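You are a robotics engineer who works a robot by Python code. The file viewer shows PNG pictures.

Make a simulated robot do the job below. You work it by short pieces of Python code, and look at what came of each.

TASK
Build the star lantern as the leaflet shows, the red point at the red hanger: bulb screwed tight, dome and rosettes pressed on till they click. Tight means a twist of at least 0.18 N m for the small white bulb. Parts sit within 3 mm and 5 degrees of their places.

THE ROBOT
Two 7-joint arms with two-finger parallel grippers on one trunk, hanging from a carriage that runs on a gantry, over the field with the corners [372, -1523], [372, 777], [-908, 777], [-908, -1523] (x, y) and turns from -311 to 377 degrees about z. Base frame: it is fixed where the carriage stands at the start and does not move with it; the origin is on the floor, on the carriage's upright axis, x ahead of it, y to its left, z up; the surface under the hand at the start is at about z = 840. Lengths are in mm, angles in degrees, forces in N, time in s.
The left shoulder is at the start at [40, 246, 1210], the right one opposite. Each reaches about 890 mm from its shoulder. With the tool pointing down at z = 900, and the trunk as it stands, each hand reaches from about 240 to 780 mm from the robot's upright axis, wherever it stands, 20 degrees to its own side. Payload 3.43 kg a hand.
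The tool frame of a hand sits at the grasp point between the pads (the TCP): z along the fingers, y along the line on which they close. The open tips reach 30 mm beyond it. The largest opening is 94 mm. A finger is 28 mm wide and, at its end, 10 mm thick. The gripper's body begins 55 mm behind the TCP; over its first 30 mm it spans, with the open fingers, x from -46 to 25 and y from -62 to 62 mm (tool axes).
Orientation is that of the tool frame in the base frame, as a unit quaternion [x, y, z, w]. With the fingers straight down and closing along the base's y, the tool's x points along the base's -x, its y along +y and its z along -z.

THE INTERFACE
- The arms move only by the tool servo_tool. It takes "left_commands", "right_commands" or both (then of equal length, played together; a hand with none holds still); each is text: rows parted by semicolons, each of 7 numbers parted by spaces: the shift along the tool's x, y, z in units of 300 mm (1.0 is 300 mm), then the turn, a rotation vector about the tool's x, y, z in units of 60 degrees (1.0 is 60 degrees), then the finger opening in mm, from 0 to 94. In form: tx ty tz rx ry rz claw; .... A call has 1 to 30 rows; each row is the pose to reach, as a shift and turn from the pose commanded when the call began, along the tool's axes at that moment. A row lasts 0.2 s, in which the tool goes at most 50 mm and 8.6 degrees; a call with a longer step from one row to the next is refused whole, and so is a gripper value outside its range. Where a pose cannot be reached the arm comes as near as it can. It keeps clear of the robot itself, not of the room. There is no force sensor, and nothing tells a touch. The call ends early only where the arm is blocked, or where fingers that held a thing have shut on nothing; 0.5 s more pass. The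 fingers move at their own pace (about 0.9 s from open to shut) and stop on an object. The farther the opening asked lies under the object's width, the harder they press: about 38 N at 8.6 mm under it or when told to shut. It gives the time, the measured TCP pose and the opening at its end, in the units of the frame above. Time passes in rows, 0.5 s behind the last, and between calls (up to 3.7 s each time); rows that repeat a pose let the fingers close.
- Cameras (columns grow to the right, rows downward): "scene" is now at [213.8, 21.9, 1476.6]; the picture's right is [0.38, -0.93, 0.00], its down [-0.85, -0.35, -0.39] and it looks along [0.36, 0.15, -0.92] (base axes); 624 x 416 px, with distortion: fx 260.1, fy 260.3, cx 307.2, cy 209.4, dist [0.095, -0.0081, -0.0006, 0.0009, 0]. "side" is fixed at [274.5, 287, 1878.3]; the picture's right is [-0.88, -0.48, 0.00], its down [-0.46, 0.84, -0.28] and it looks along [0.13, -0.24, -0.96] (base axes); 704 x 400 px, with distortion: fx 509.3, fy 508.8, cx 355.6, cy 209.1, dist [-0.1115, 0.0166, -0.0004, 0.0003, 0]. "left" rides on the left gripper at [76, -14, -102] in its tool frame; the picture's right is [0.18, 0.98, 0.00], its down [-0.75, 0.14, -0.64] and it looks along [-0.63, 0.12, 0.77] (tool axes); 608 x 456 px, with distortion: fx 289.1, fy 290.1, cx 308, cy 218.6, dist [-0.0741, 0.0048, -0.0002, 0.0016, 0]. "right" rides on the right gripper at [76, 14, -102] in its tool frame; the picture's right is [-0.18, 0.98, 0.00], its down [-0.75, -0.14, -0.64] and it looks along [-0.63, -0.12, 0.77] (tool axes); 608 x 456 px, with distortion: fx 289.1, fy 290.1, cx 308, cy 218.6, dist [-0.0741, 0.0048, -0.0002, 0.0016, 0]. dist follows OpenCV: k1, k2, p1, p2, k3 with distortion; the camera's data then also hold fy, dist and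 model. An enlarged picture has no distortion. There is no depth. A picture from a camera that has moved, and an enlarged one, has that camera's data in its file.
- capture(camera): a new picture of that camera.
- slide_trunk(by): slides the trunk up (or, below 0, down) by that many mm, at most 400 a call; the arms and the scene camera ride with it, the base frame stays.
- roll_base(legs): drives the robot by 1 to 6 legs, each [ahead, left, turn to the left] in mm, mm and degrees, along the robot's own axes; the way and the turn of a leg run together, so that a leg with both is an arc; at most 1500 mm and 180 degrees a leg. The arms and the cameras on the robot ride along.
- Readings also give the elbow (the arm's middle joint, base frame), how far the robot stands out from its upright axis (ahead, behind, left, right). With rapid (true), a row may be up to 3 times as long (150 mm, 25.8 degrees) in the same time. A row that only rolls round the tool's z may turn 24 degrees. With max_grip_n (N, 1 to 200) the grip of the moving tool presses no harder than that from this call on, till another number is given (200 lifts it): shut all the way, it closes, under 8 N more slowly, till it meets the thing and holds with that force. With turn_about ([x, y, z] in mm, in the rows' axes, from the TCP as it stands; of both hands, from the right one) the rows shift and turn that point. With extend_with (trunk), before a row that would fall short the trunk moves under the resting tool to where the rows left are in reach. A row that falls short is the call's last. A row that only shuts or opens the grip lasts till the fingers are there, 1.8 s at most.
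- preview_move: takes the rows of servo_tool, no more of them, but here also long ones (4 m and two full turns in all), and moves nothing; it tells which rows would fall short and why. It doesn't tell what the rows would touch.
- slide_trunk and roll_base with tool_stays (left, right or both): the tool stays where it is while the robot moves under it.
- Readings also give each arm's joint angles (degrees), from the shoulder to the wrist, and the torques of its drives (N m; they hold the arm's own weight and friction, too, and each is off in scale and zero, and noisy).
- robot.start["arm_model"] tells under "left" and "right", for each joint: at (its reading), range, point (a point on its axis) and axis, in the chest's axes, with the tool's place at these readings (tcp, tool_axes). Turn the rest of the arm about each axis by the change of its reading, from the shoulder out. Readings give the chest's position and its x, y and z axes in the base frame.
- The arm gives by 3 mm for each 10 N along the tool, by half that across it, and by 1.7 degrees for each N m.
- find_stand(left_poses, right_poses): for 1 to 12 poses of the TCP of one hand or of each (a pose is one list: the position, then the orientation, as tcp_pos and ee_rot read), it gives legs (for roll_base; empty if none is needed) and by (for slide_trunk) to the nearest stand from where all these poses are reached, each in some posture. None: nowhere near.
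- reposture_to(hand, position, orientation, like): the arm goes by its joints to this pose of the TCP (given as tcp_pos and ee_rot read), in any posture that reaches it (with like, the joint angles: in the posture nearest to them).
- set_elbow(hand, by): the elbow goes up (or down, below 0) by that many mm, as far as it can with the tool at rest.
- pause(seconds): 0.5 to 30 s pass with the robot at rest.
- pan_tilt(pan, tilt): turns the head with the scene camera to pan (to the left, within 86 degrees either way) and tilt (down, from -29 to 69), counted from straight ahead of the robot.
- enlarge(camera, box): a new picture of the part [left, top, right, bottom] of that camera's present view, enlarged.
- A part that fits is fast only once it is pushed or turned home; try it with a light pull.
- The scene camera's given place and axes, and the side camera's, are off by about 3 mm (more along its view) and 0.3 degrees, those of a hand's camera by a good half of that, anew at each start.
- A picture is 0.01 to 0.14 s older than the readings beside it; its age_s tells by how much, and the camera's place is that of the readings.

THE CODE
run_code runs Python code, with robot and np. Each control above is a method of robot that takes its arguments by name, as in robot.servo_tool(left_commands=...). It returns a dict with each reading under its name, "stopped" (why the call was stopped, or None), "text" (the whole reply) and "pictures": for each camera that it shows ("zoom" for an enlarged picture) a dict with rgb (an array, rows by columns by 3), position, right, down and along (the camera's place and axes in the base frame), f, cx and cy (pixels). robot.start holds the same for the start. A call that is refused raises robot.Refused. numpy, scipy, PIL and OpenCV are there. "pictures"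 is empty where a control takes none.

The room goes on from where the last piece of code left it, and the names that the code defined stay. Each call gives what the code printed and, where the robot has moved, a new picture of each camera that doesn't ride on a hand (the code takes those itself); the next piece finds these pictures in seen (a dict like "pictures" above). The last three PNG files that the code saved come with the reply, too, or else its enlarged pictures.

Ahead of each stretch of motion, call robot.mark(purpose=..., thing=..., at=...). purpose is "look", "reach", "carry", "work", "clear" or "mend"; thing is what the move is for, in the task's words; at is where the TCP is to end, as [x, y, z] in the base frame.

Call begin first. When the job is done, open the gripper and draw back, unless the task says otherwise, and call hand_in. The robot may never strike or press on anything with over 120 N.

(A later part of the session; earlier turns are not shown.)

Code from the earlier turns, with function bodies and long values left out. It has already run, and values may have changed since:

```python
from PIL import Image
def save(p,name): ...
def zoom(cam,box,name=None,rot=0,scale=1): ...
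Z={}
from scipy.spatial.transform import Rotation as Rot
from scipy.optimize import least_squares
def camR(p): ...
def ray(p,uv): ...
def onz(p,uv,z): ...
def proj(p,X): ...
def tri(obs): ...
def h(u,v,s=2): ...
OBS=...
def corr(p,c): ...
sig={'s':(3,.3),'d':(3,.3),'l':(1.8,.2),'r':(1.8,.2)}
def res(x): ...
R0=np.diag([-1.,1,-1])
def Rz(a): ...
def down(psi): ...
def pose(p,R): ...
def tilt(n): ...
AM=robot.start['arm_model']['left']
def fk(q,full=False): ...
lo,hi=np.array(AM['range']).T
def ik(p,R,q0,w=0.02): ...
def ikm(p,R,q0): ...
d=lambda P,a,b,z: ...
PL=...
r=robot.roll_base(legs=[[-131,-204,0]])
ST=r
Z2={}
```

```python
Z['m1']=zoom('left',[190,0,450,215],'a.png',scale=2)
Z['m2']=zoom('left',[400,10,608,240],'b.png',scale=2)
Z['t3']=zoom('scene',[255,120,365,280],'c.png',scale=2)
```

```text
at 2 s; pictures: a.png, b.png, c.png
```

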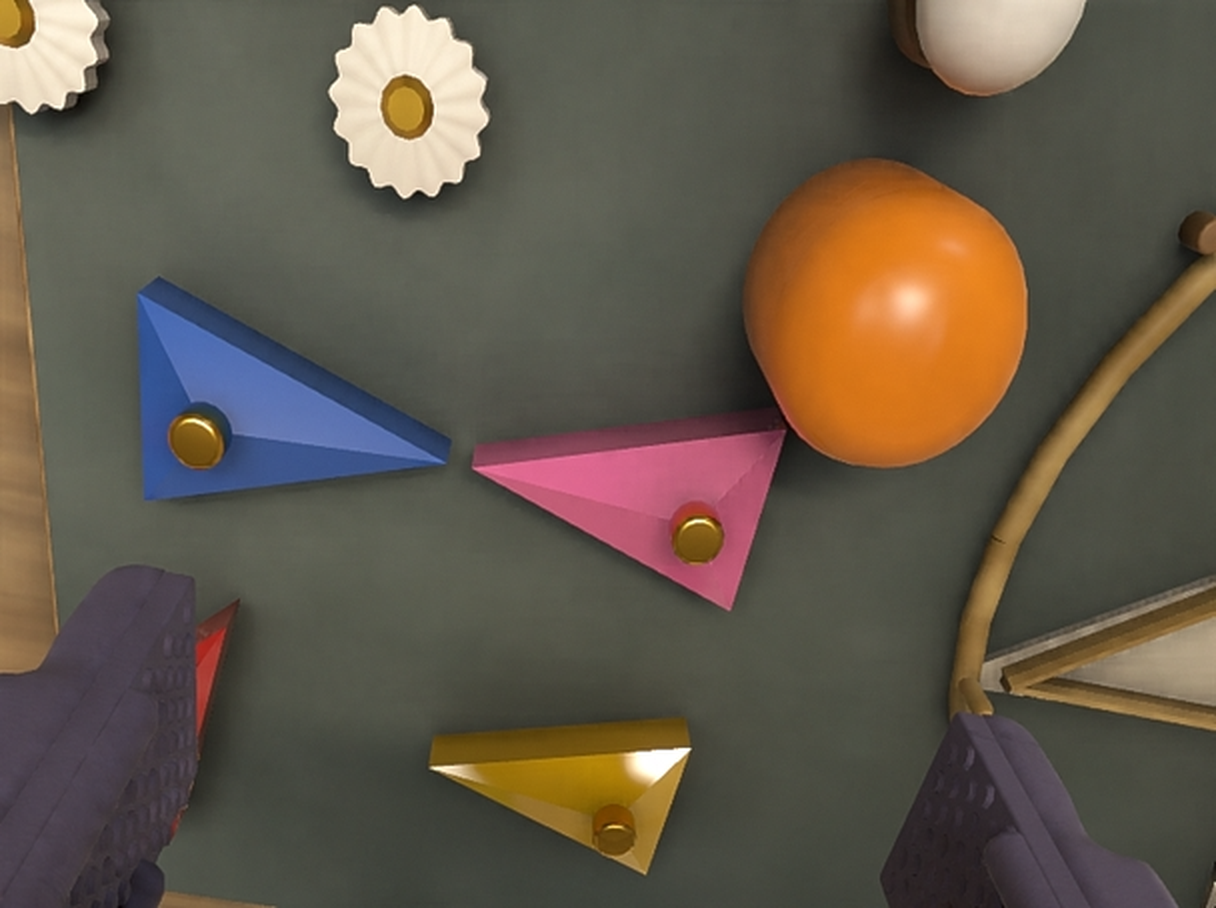

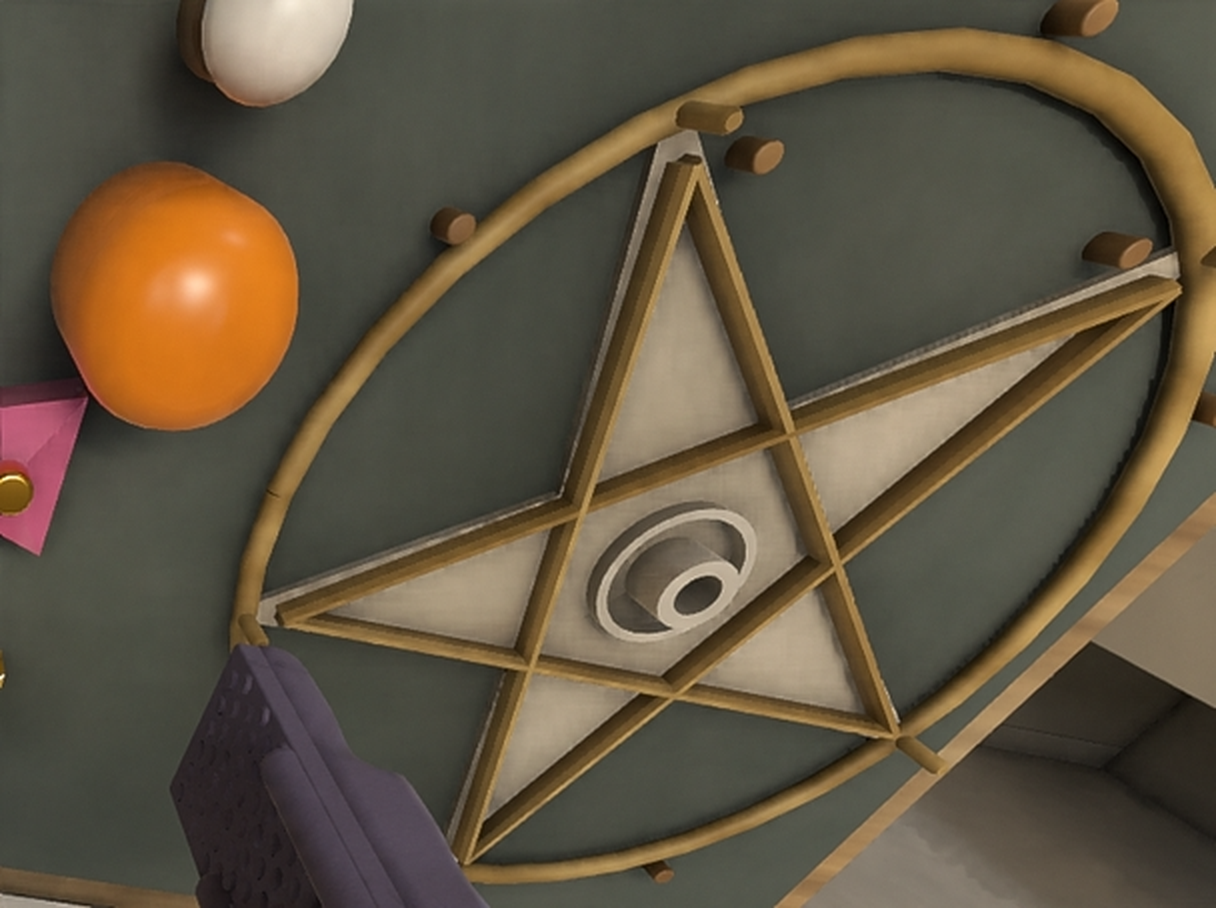

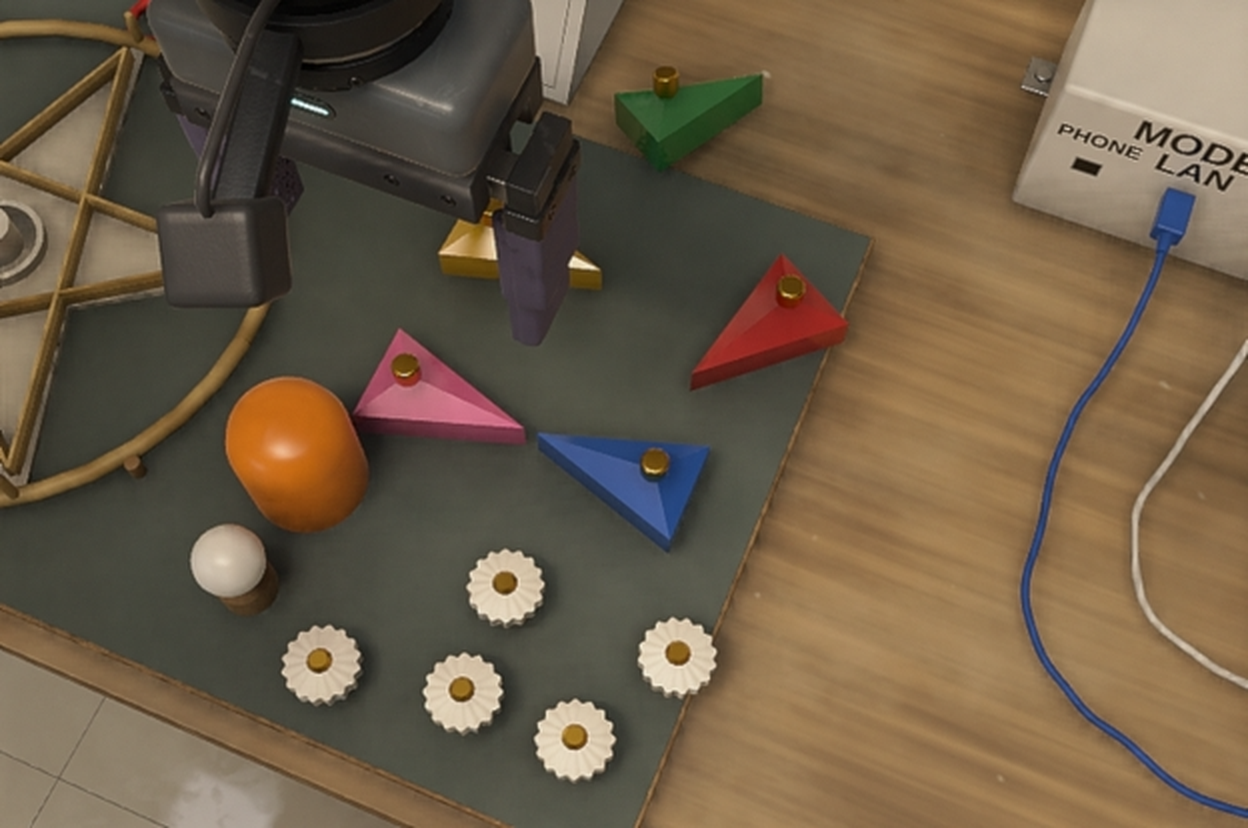

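```python
ADD={
'Va':dict(t2=(640,266),d4=(568,456),m2=(676,692)),
'Vb':dict(t2=(784,322),d4=(649,305),m2=(529,666)),
'Vc':dict(t2=(744,464),d4=(812,337),m2=(580,513)),
'Vd':dict(t2=(569,497),d4=(835,507),m2=(790,435)),
'Ve':dict(t2=(510,369),d4=(681,582),m2=(834,568)),
'sock':dict(t2=(636,364),d4=(707,434),m2=(698,595)),
'Pr':dict(t2=(847,57),d4=(356,238)),
'Py':dict(d4=(783,37)),
'Pp':dict(t2=(381,141),d4=(399,735),m2=(937,767)),
'Pg':dict(t2=(657,735),d4=(1111,381),m2=(727,120)),
'Pb':dict(t2=(222,551),s3=(275,575)),
'S1':dict(d4=(534,52)),
'S2':dict(t2=(630,51),d4=(280,493),m2=(663,875)),
'S3':dict(t2=(853,712),d4=(1076,224),m2=(460,228),t1=(188,291)),
'S4':dict(t2=(617,713),d4=(1063,441),m2=(768,157)),
'S5':dict(t2=(392,756),d4=(1091,652),m2=(1099,16)),
'S6':dict(t2=(321,590),d4=(908,748),m2=(1134,252)),
'S7':dict(t2=(204,445),s3=(250,463)),
'bulb':dict(t1=(368,472),d4=(1260,63)),
'ros1':dict(t1=(537,657)),'ros2':dict(t1=(804,711)),'ros3':dict(t1=(884,511),m1=(406,107)),
'p_knob':dict(t1=(698,105),m1=(698,540)),
'p_tip':dict(t1=(920,223),m1=(471,468)),
'p_A':dict(t1=(601,198),m1=(787,430)),
'p_B':dict(t1=(688,37),m1=(731,611)),
'p_tipb':dict(t1=(923,253),m1=(475,444)),
'b_knob':dict(t1=(1166,286),m1=(196,441)),
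'b_tip':dict(t1=(946,233),m1=(448,463)),
'b_tipb':dict(t1=(948,264),m1=(452,440)),
'b_A':dict(m1=(145,500),t3=(711,447)),
'b_B':dict(m1=(137,293),t1=(1193,431)),
'b_Bb':dict(m1=(159,277),t1=(1190,458)),
'y_tip':dict(m1=(430,767)),'y_A':dict(m1=(691,748)),'y_B':dict(m1=(646,876)),'y_Ab':dict(m1=(686,718)),'y_tipb':dict(m1=(434,737)),'y_knob':dict(m1=(614,842)),
'g_tip':dict(t3=(762,73)),'g_B':dict(t3=(615,93)),'g_Ab':dict(t3=(662,171)),'g_knob':dict(t3=(666,74)),
'r_A':dict(t3=(782,254)),'r_B':dict(t3=(848,323)),'r_tipb':dict(t3=(690,390)),'r_knob':dict(t3=(791,286)),'mat1':dict(t3=(871,239)),
'ring':dict(s3=(613,404),d3=(539,425),t2=(652,386),m2=(676,574),d4=(708,436)),
}
for n in ADD: OBS.setdefault(n,{}).update(ADD[n])
names=list(OBS); grp=['s','d','l','r','t','m']
X0=np.array([tri([(Z[k],h(*uv)) for k,uv in OBS[n].items()])[0] for n in names])
byk={k:[(i,h(*OBS[n][k])) for i,n in enumerate(names) if k in OBS[n]] for k in Z}; byk={k:v for k,v in byk.items() if v}
def getC(x):
    C={c:x[6*i:6*i+6].copy() for i,c in enumerate(grp)}; C['t']+=C['s']; C['m']+=C['l']; return C
sig.update(t=(.7,.07),m=(.7,.07))
def res(x):
    C=getC(x); Xs=x[36:].reshape(-1,3); out=[]
    for k,v in byk.items():
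        out+=list(((proj(corr(Z[k],C[k[0]]),Xs[[i for i,_ in v]])-np.array([u for _,u in v]))/0.5).ravel())
    for i,c in enumerate(grp): out+=list(x[6*i:6*i+3]/sig[c][0])+list(x[6*i+3:6*i+6]/sig[c][1])
    return np.array(out)
s=least_squares(res,np.r_[np.zeros(36),X0.ravel()],loss='soft_l1')
print(s.x[:36].reshape(6,6), np.sqrt(np.mean(res(s.x)**2))); X=dict(zip(names,s.x[36:].reshape(-1,3))); C0=getC(s.x)
for n in names: print(n,X[n])
print(Z['m1']['position'],Z['t1']['position'])
```

```text
[[ 1.33  1.06  0.44  0.15 -0.07  0.31]
 [-0.49  1.62  5.18 -0.08  0.09 -0.03]
 [-1.46 -1.61 -1.26 -0.06  0.13  0.09]
 [ 0.99  0.33 -0.06  0.02 -0.08 -0.02]
 [ 0.02  0.17 -0.3  -0.02  0.01  0.02]
 [-0.41  0.6  -0.03  0.01  0.01 -0.05]] 0.7869132330510702
y_tip [417.41 -34.21 871.92]
y_A [394.14  46.78 871.11]
y_B [446.45  44.74 871.43]
y_Ab [394.24  46.6  851.19]
y_tipb [417.59 -34.91 852.11]
y_knob [418.93  26.58 893.  ]
r_tip [380.26 -99.8  872.14]
r_tipb [ 380.15 -100.    851.69]
r_A [ 462.62 -117.26  871.98]
r_B [ 437.01 -162.47  870.38]
r_knob [ 433.52 -130.43  892.08]
g_tip [575.55 -65.67 860.5 ]
g_A [499.27 -33.1  874.99]
g_B [531.62   5.32 859.29]
g_Ab [494.98 -36.47 856.34]
g_Bb [526.75   1.92 840.54]
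g_knob [535.1  -22.59 885.22]
mat1 [ 503.63 -156.67  848.94]
spot [591.35 -64.5  841.73]
Va [357.04 300.92 863.32]
Vb [357.37 240.26 862.1 ]
Vc [299.44 220.85 863.37]
Vd [263.6  269.9  864.16]
Ve [300.14 319.83 863.6 ]
sock [315.46 270.25 875.07]
Pr [463.16 270.27 876.44]
Py [360.89 130.29 877.08]
Pp [361.03 411.05 876.46]
Pg [196.34 183.56 876.17]
S1 [442.52 177.81 860.3 ]
S2 [442.52 362.36 861.39]
S3 [232.26 137.31 860.94]
S4 [200.78 209.87 862.01]
S5 [158.63 270.43 861.83]
S6 [200.69 330.57 861.55]
ros1 [177.16   1.58 878.13]
ros2 [190.15 -63.51 878.27]
ros3 [243.16 -60.38 878.34]
bulb [200.18  56.74 891.22]
p_knob [320.42  26.67 892.05]
p_tip [320.37 -34.78 871.01]
p_A [294.2   45.62 871.53]
p_B [346.72  45.91 870.63]
b_knob [ 320.55 -103.55  890.95]
b_tip [320.48 -42.25 871.23]
b_A [ 346.34 -122.4   870.72]
b_B [ 294.36 -122.14  871.03]
Pb [196.15 354.91 879.84]
S7 [231.7  401.54 863.95]
p_tipb [319.28 -35.12 854.45]
b_tipb [320.6  -41.71 850.4 ]
b_Bb [ 294.38 -122.25  851.09]
ring [315.3  270.49 860.92]
[ 214.4  -30.8 1190.9] [  81.7 -182.5 1476.6]
at 2 s; pictures: none, as the robot has not moved
```

```python
def rd(r): return np.array(r['left_tcp_pos']),Rot.from_quat(r['left_ee_rot']).as_matrix()
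def psi_of(R): return np.degrees(np.arctan2(-R[1,0],-R[0,0]))
def Rof(s): return Rot.from_rotvec(np.radians([s[4],s[5],0])).as_matrix()@down(s[3])
# commanded state: x y z psi tiltx tilty gap
CMD=np.array([290.3,-15.2,1088.0,0.33,0,0,94.]); LOG=[]
def rows_of(states):
    p0=CMD[:3];Ra=Rof(CMD);out=[];prev=np.zeros(3)
    for s in states:
        t=Ra.T@(s[:3]-p0)/300; v=Rot.from_matrix(Ra.T@Rof(s)).as_rotvec(); n=np.linalg.norm(v)
        if n>1e-6:
            v2=v*(1-2*np.pi/n)
            if np.linalg.norm(v2-prev)<np.linalg.norm(v-prev): v=v2
        prev=v
        out.append(' '.join('%.5f'%a for a in list(t)+list(np.degrees(v)/60))+' %.1f'%s[6])
    return '; '.join(out)
def run(states,quiet=False,**kw):
    global CMD,ST
    states=[np.array(s,float) for s in states]
    for i in range(0,len(states),30):
        ch=states[i:i+30]
        r=robot.servo_tool(left_commands=rows_of(ch),**kw); ST=r; CMD=ch[-1].copy()
        p,R=rd(r); e=np.degrees(Rot.from_matrix(R@Rof(CMD).T).as_rotvec())
        LOG.append((CMD.copy(),r))
        if not quiet or r['stopped']: print('t',r['time_s'],'cmd',CMD[:4],'err',p-CMD[:3],e,'gap',r['left_finger_gap'],'q',r['left_joint angles'],'tau',r['left_joint torques'],'chest z',r['chest position'][2])
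        if r['stopped']: print('STOPPED',r['text']); raise RuntimeError('stopped')
    return r
def W(base=None,**k):
    s=(CMD if base is None else base).copy()
    if 'p' in k: s[:len(k['p'])]=k['p']
    for n,i in dict(x=0,y=1,z=2,psi=3,tx=4,ty=5,gap=6).items():
        if n in k: s[i]=k[n]
        if 'd'+n in k: s[i]+=k['d'+n]
    return s
def plan(wps,v=42,w=8.2,blend=35,acc=2.0,dec=3.0,nmin=2):
    P=[CMD.copy()]+[np.array(a,float) for a in wps]; D=[P[0]]
    for i in range(1,len(P)-1):
        a,b,c=P[i-1],P[i],P[i+1]
        fa=min(.5,blend/max(1e-6,np.linalg.norm((a-b)[:3]))); fc=min(.5,blend/max(1e-6,np.linalg.norm((c-b)[:3])))
        A=b+(a-b)*fa;Cc=b+(c-b)*fc
        for t in np.linspace(0,1,15): D.append((1-t)**2*A+2*t*(1-t)*b+t*t*Cc)
    D.append(P[-1]); D=np.array(D); dd=np.diff(D,axis=0)
    c=np.maximum(np.linalg.norm(dd[:,:3],axis=1)/v,np.linalg.norm(dd[:,3:6],axis=1)/w)+1e-9; S=np.r_[0,np.cumsum(c)]
    n=max(nmin,int(np.ceil(S[-1]+(acc+dec)/2)))
    tt=np.linspace(0,n,n*20+1); vel=np.minimum(1,np.minimum(tt/acc,(n-tt)/dec)); u=np.r_[0,np.cumsum((vel[1:]+vel[:-1])/2)]; u=u/u[-1]*S[-1]
    return [np.array([np.interp(x,S,D[:,j]) for j in range(7)]) for x in u[20::20]]
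def go(*wps,kw={},**k): return run(plan(wps,**k),**kw)
HP={}
def shot(name,box=None,file='a.png',scale=2):
    p=robot.capture(camera='left')['pictures']['left'] if box is None else robot.enlarge(camera='left',box=box)['pictures']['zoom']
    p['cmd']=CMD.copy(); p['tcp'],p['R']=rd(ST); HP[name]=p
    if file:
        im=Image.fromarray(p['rgb']); im.resize((im.width*scale,im.height*scale),Image.LANCZOS).save(file)
    return p
st=plan([W(p=[200.2,56.7,975],psi=0,gap=54),W(p=[200.2,56.7,945],psi=0,gap=54)])
print(len(st),robot.preview_move(left_commands=rows_of(st))['text'])
robot.mark(purpose='reach',thing='small white bulb',at=[200.2,56.7,909])
run(st)
print(ST['pictures'].keys())
shot('b0',None,'a.png',1); shot('b0z',[200,40,420,205],'b.png')
```

```text
8 every row is in reach
t 4.1 cmd [200.2  56.7 945.    0. ] err [ 0.7  1.3 -1.3] [ 0.   -0.11  0.34] gap 55.0 q [123.1, 54.9, -128.8, 137.4, -69.5, 4.6, 167.0] tau [12.79, -3.05, 6.71, -3.26, -0.06, -0.21, -0.13] chest z 1208.3
dict_keys([])
at 4 s; pictures: scene, side, a.png, b.png
```

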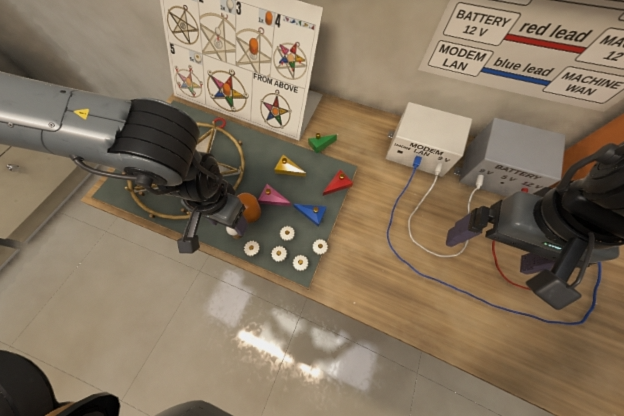

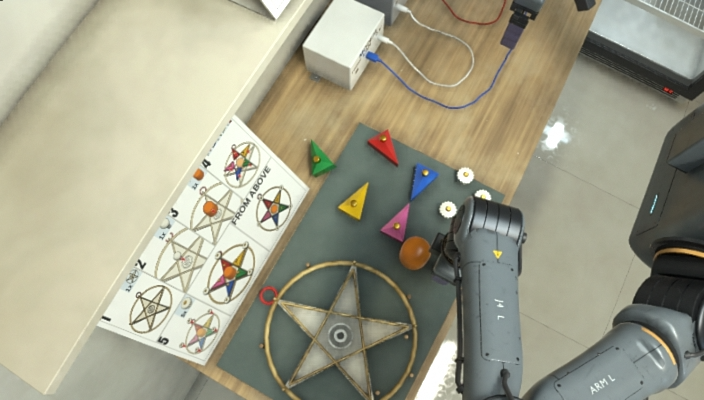

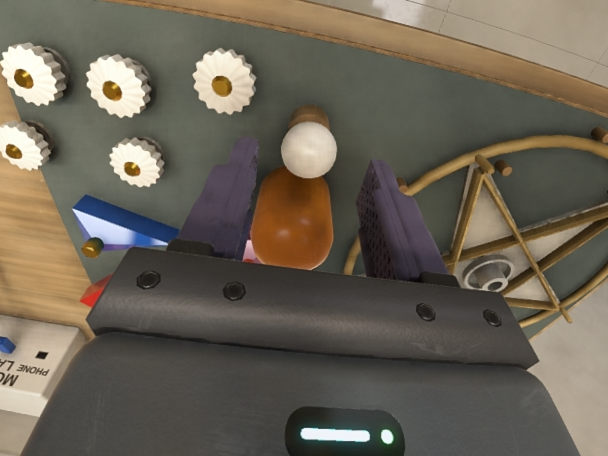

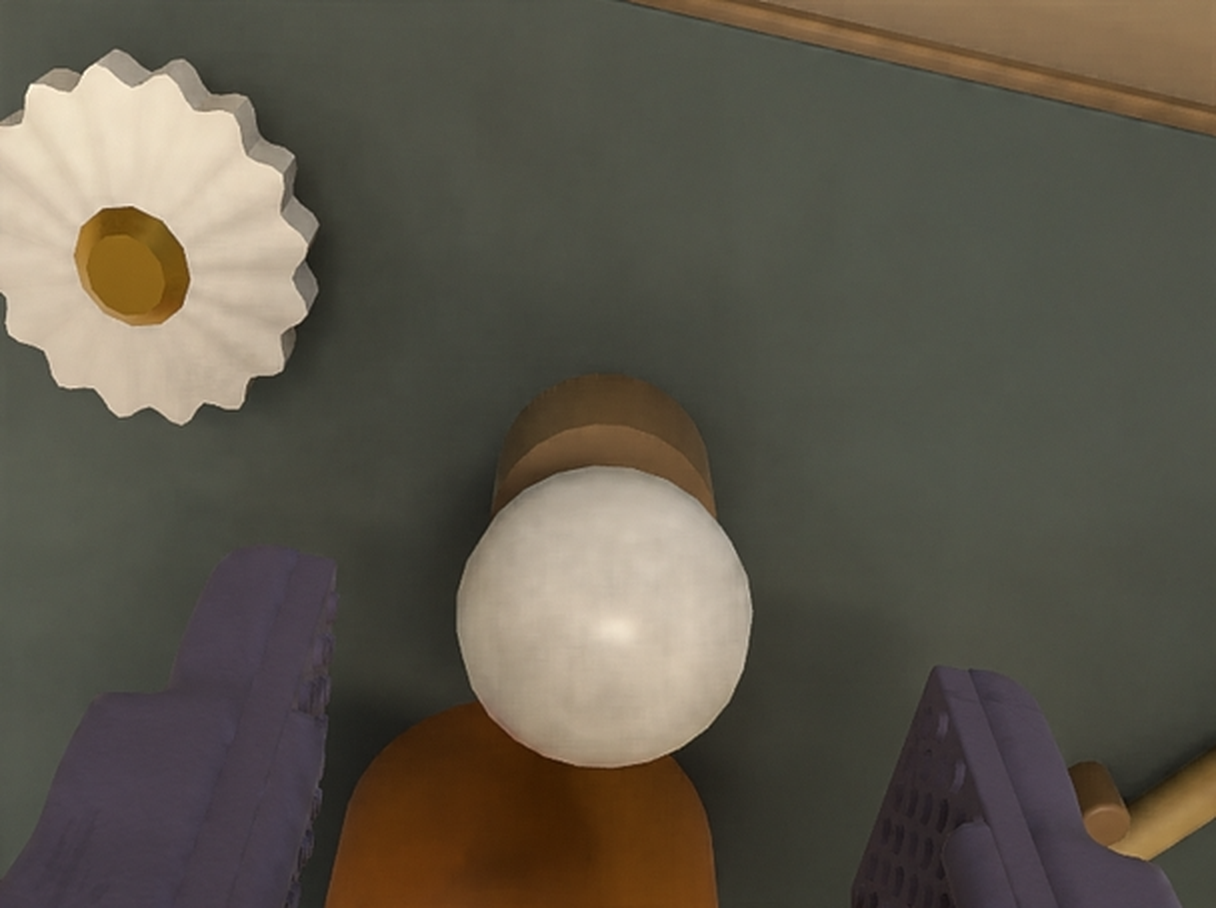

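```python
def intool(p,tcp,R): return R.T@(np.array(p['position'])-tcp), R.T@camR(p)
for p,rr in [(Z['l0'],robot.start),(HP['b0'],ST)]:
    a,b=intool(p,*rd(rr)); print(a, np.round(b.T,4).tolist())
def pnp(obs,p0):
    f=lambda c:np.concatenate([proj(corr(p,c),Xw)[0]*289/p['f']-np.array(uv)*289/p['f'] for p,uv,Xw in obs])
    s=least_squares(f,np.zeros(6)); return s.x,s.fun
shot('b0a',[0,30,270,270],'a.png'); shot('b0b',[380,120,608,340],'b.png')
zoom('scene',[155,0,330,140],'c.png',scale=2)
p=corr(HP['b0z'],C0['l'])
print('bulb',onz(p,h(604,616),891.2))
tcp,R=rd(ST)
for uv in [(336,560),(935,667)]: print(onz(p,h(*uv),tcp[2]-30)-tcp, onz(HP['b0z'],h(*uv),tcp[2]-30)-tcp)
```

```text
[  76.48  -14.85 -103.35] [[0.1857, 0.9826, 0.001], [-0.7516, 0.1426, -0.644], [-0.633, 0.1189, 0.765]]
[  75.58  -14.75 -105.25] [[0.1829, 0.9831, -0.0007], [-0.754, 0.1398, -0.6418], [-0.6309, 0.1179, 0.7668]]
bulb [200.05  56.49 891.2 ]
[-12.64 -29.22 -30.  ] [-10.21 -27.69 -30.  ]
[-12.68  29.   -30.  ] [-10.13  31.16 -30.  ]
at 4 s; pictures: a.png, b.png, c.png
```

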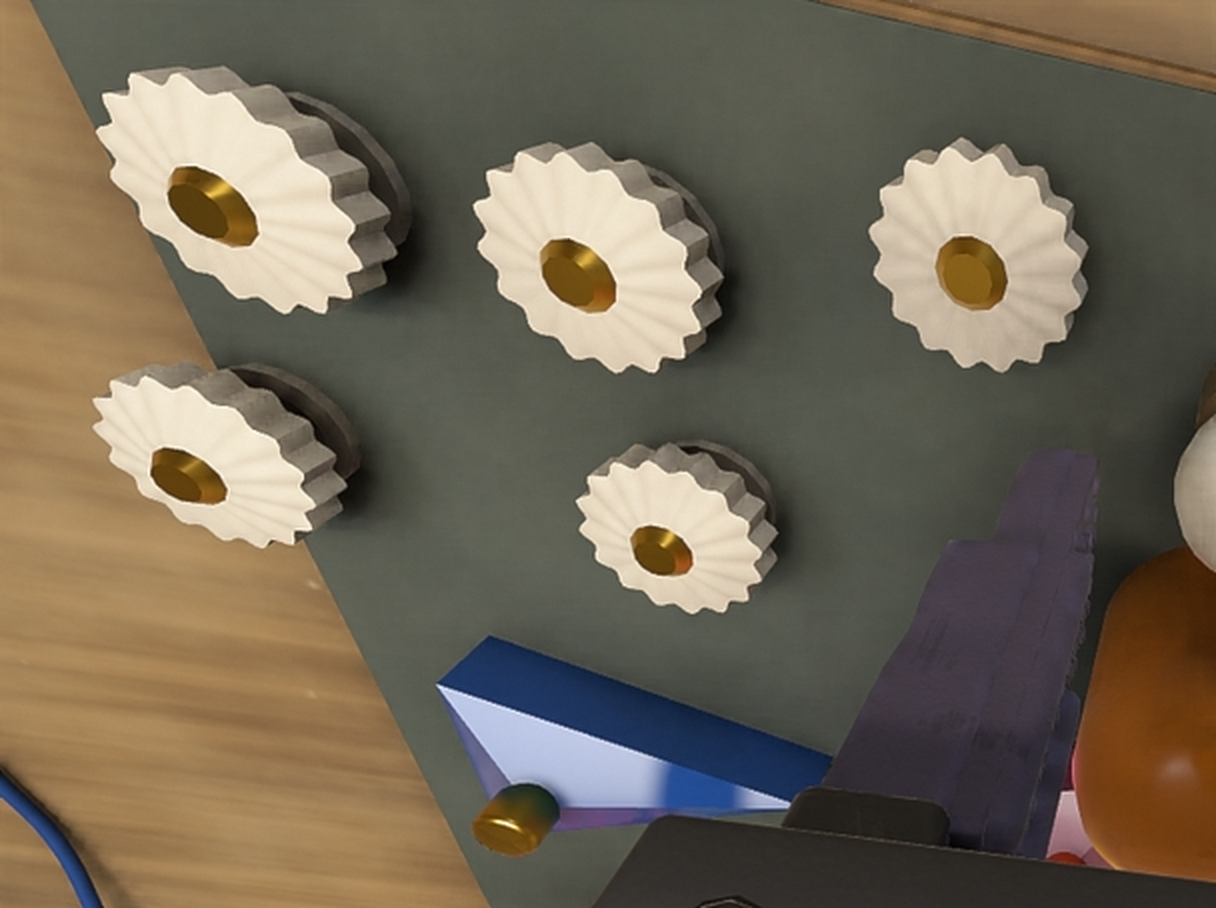

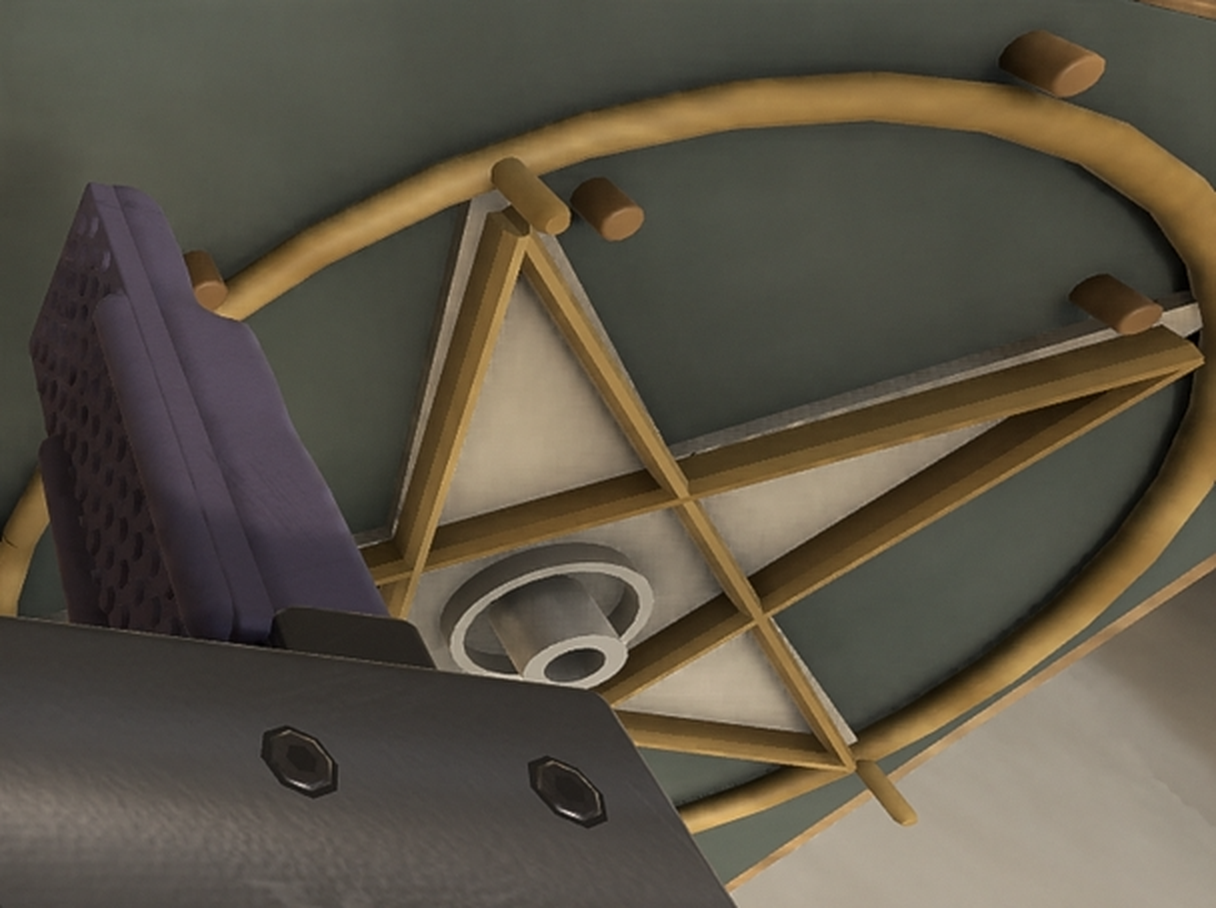

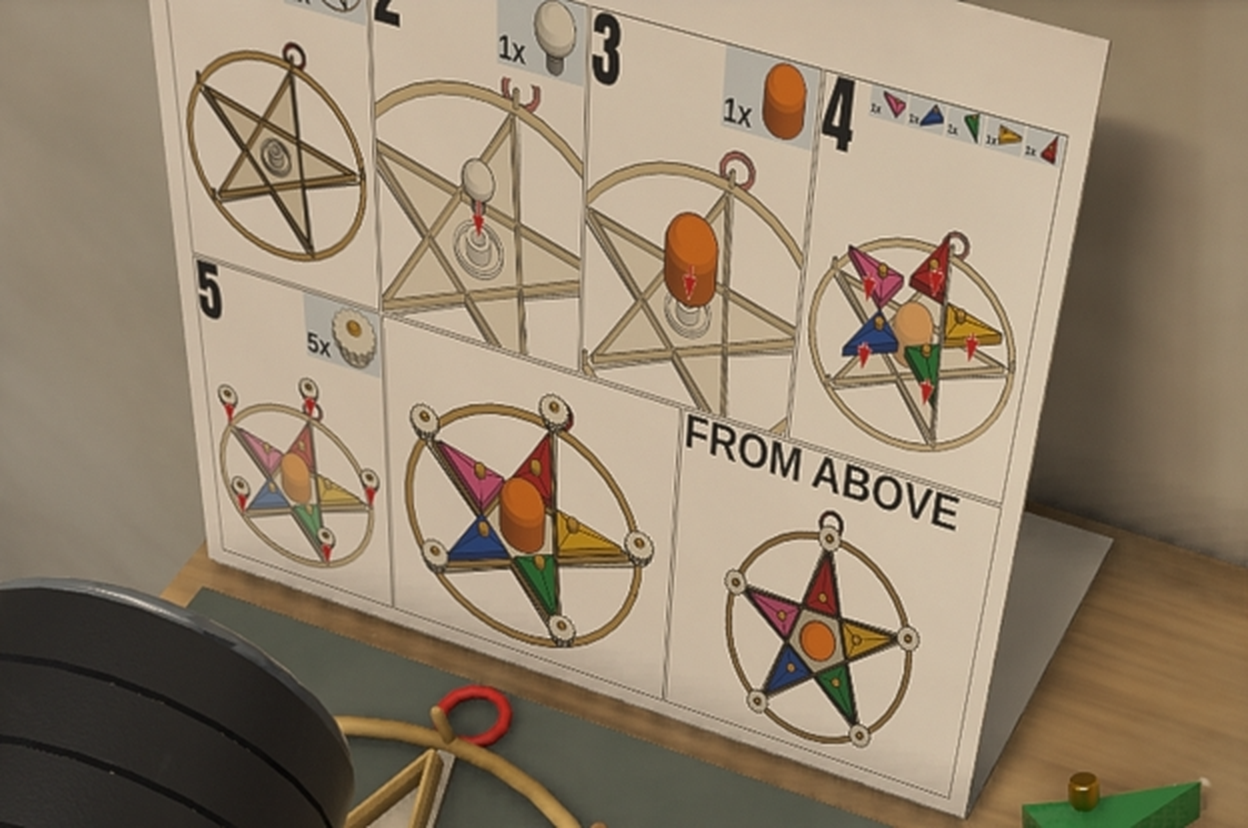

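```python
A_,B_,Z_=HP['b0a'],HP['b0b'],HP['b0z']
obs=[(A_,h(968,280),X['ros1']),(A_,h(569,280),X['ros2']),(A_,h(654,556),X['ros3']),(A_,h(436,684),X['b_B']),(A_,h(490,636),X['b_Bb']),(A_,h(500,838),X['b_knob']),
(B_,h(558,220),X['Pg']),(B_,h(625,223),X['S4']),(B_,h(1082,76),X['S5']),(B_,h(1141,319),X['S6']),(B_,h(684,497),X['Vd']),(B_,h(761,619),X['Ve']),(B_,h(417,572),X['Vc']),(B_,h(576,665),X['sock']),(B_,h(908,819),X['Pp']),(Z_,h(604,616),X['bulb']),(Z_,h(1107,823),X['S3'])]
c,f=pnp(obs,None); print(c,f.round(1))
for name,p,uvs,rr in [('94',Z['m1'],[(194,577),(957,713)],None),('55',HP['b0z'],[(336,560),(935,667)],None)]:
    out=[]
    for uv in uvs:
        u=h(*uv); d=np.array([[0.1843,0.9829,0],[-0.7528,0.1412,-0.6429],[-0.632,0.1185,0.7659]]).T@np.array([(u[0]-p['cx'])/p['f'],(u[1]-p['cy'])/p['f'],1]); out.append(d/d[2])
    print(name,np.round(out,4).tolist(),out[1][1]-out[0][1],(out[1][1]+out[0][1])/2)
q=corr(A_,c); print(q['position'], q['position']-rd(ST)[0], q['position']-CMD[:3])
for n,uv in [('ros4',(199,208)),('ros5',(177,480))]: print(n,onz(q,h(*uv),878.2))
T3=corr(Z['t3'],C0['t'])
for n,uv,u2 in [('ros4',(199,208),(574,736)),('ros5',(177,480),(678,652))]: print(n,tri([(q,h(*uv)),(T3,h(*u2))]))
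```

```text
[-1.53 -1.87 -2.07 -0.03  0.16  0.16] [ 0.1 -1.1 -0.3 -0.4  0.3  0.4 -0.3  0.6 -0.6  0.3  1.2 -0.7 -1.1 -0.5  0.1  0.1  0.1  0.  -0.1 -0.1  0.8  0.4 -0.4  0.2 -0.1 -0.7  0.4  0.9 -0.
 -0.2  0.4  1.2 -0.5 -0.2]
94 [[-0.483, -0.2454, 1.0], [-0.487, 0.4906, 1.0]] 0.7359542617487285 0.12260302620174458
55 [[-0.4838, -0.0951, 1.0], [-0.4864, 0.3403, 1.0]] 0.43547891124655647 0.12260470138731544
[ 123.67   40.93 1046.73] [-77.23 -17.07 103.03] [-76.53 -15.77 101.73]
ros4 [ 190.12 -118.23  878.2 ]
ros5 [ 242.9  -146.03  878.2 ]
ros4 (array([ 190.05, -118.14,  878.3 ]), [0.03, 0.03])
ros5 (array([ 243.12, -146.35,  877.9 ]), [0.01, 0.01])
at 4 s; pictures: none, as the robot has not moved
```

```python
HE_t=np.array([77.,-16.,-102.]); HE_R=R0.T@Rot.from_rotvec(np.radians([-0.04,0.15,0.12])).as_matrix()@R0@camR(dict(right=[0.1843,0.9829,0],down=[-0.7528,0.1412,-0.6429],along=[-0.632,0.1185,0.7659]))
def tcam(p):
    q=dict(p); q['position']=HE_t.copy(); q['right'],q['down'],q['along']=HE_R.T; return q
def wcam(p,tcp=None,R=None):
    if tcp is None: tcp=p['cmd'][:3]; R=Rof(p['cmd'])
    q=dict(p); q['position']=tcp+R@HE_t; q['right'],q['down'],q['along']=(R@HE_R).T; return q
go(W(p=[200.0,56.7,909]),v=20)
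r=run([W(gap=0)],max_grip_n=14)
shot('b1',[200,60,420,225],'a.png')
assert 28<r['left_finger_gap']<35
robot.mark(purpose='carry',thing='small white bulb',at=[315.4,270.3,930])
st=plan([W(z=962),W(p=[300,255,962],psi=48),W(p=[315.4,270.3,942],psi=48)],v=38,blend=25,acc=3)
print(len(st),robot.preview_move(left_commands=rows_of(st))['text']); print(np.array(st)[:,:4])
```

```text
t 5.4 cmd [200.   56.7 909.    0. ] err [-0.9  0.1 -1.2] [ 0.   -0.11  0.34] gap 55.0 q [114.8, 54.6, -127.8, 135.6, -68.1, -2.1, 165.9] tau [14.7, -2.23, 6.12, -2.18, 0.02, -0.2, 0.0] chest z 1208.7
t 7.9 cmd [200.   56.7 909.    0. ] err [-0.9  0.3 -1.2] [0.23 0.   0.11] gap 31.6 q [114.8, 54.6, -127.8, 135.6, -68.2, -2.1, 165.8] tau [13.67, -2.15, 6.25, -2.19, -0.08, -0.13, -0.06] chest z 1208.7
11 every row is in reach
[[200.    56.7  915.11   0.  ]
 [200.    56.7  933.46   0.  ]
 [205.32  67.24 959.51   2.55]
 [221.66  99.66 962.    10.4 ]
 [238.16 132.36 962.    18.31]
 [254.65 165.07 962.    26.23]
 [271.14 197.77 962.    34.15]
 [287.63 230.48 962.    42.06]
 [302.54 256.42 957.26  47.47]
 [312.21 267.13 946.14  48.  ]
 [315.4  270.3  942.    48.  ]]
at 8 s; pictures: scene, side, a.png
```

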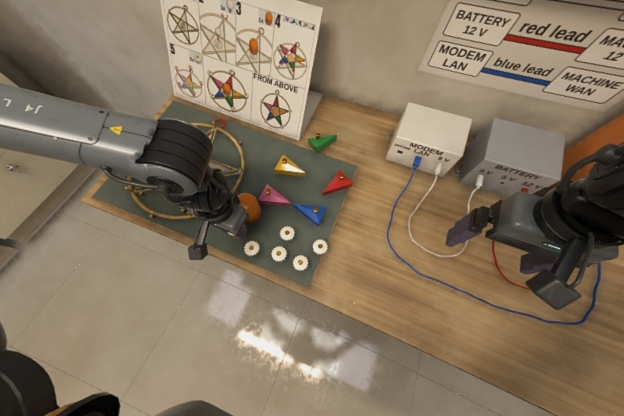

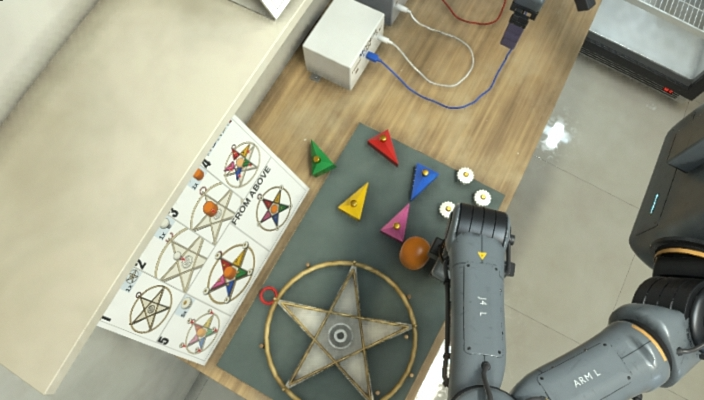

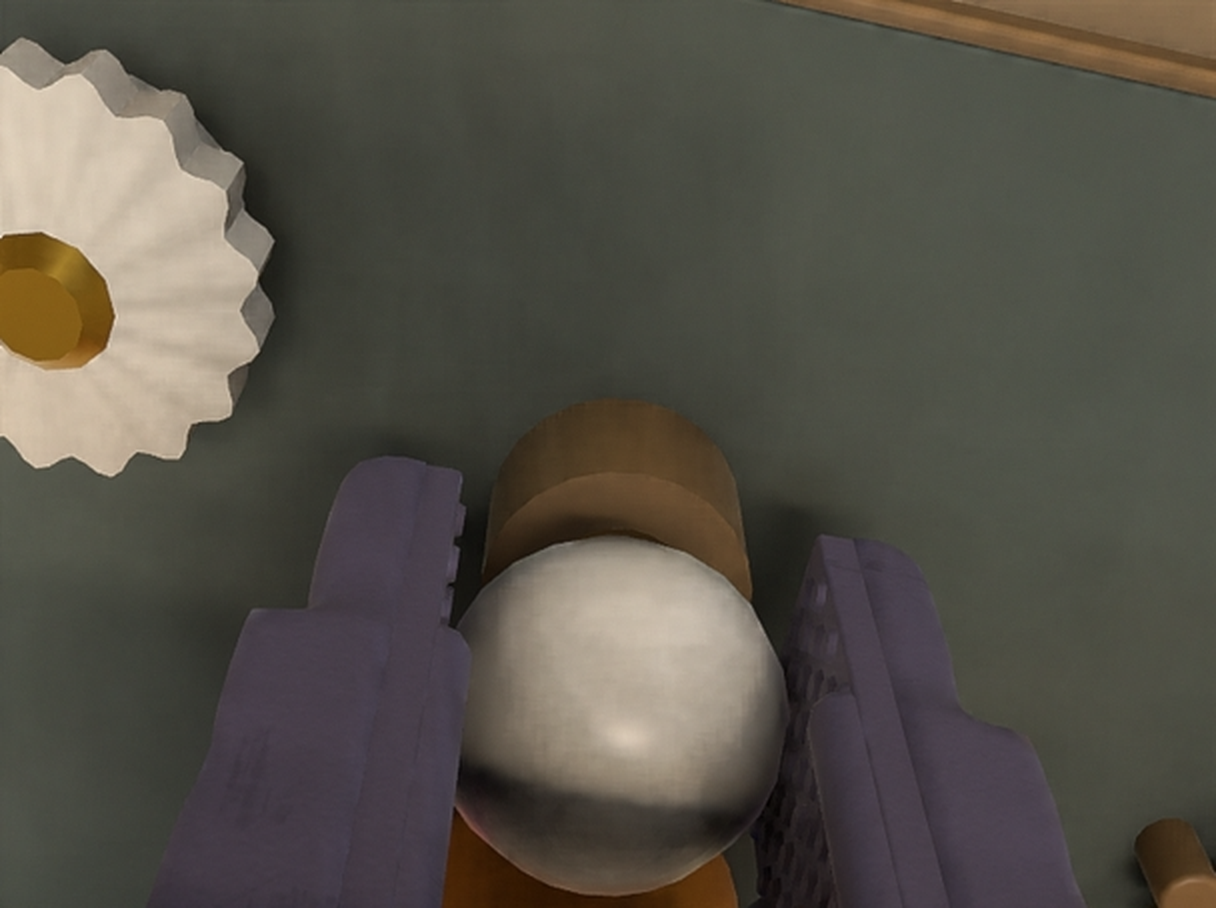

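```python
go(W(z=966),W(p=[212,125,966],psi=14),W(p=[305,260,960],psi=48),W(p=[315.4,270.3,940],psi=48),v=38,blend=25,acc=3)
shot('b2',[200,60,420,225],'a.png'); shot('b2f',None,'b.png')
Z['t4']=zoom('scene',[165,140,215,185],'c.png',scale=2)
```

```text
t 10.6 cmd [315.4 270.3 940.   48. ] err [-0.5 -2.2 -1.4] [ 0.06  0.15 -0.2 ] gap 31.6 q [120.4, 67.1, -131.3, 97.6, -76.0, 9.6, 164.9] tau [15.88, -6.26, 8.08, -3.42, -0.07, -0.26, 0.04] chest z 1209.4
at 11 s; pictures: scene, side, a.png, b.png, c.png
```

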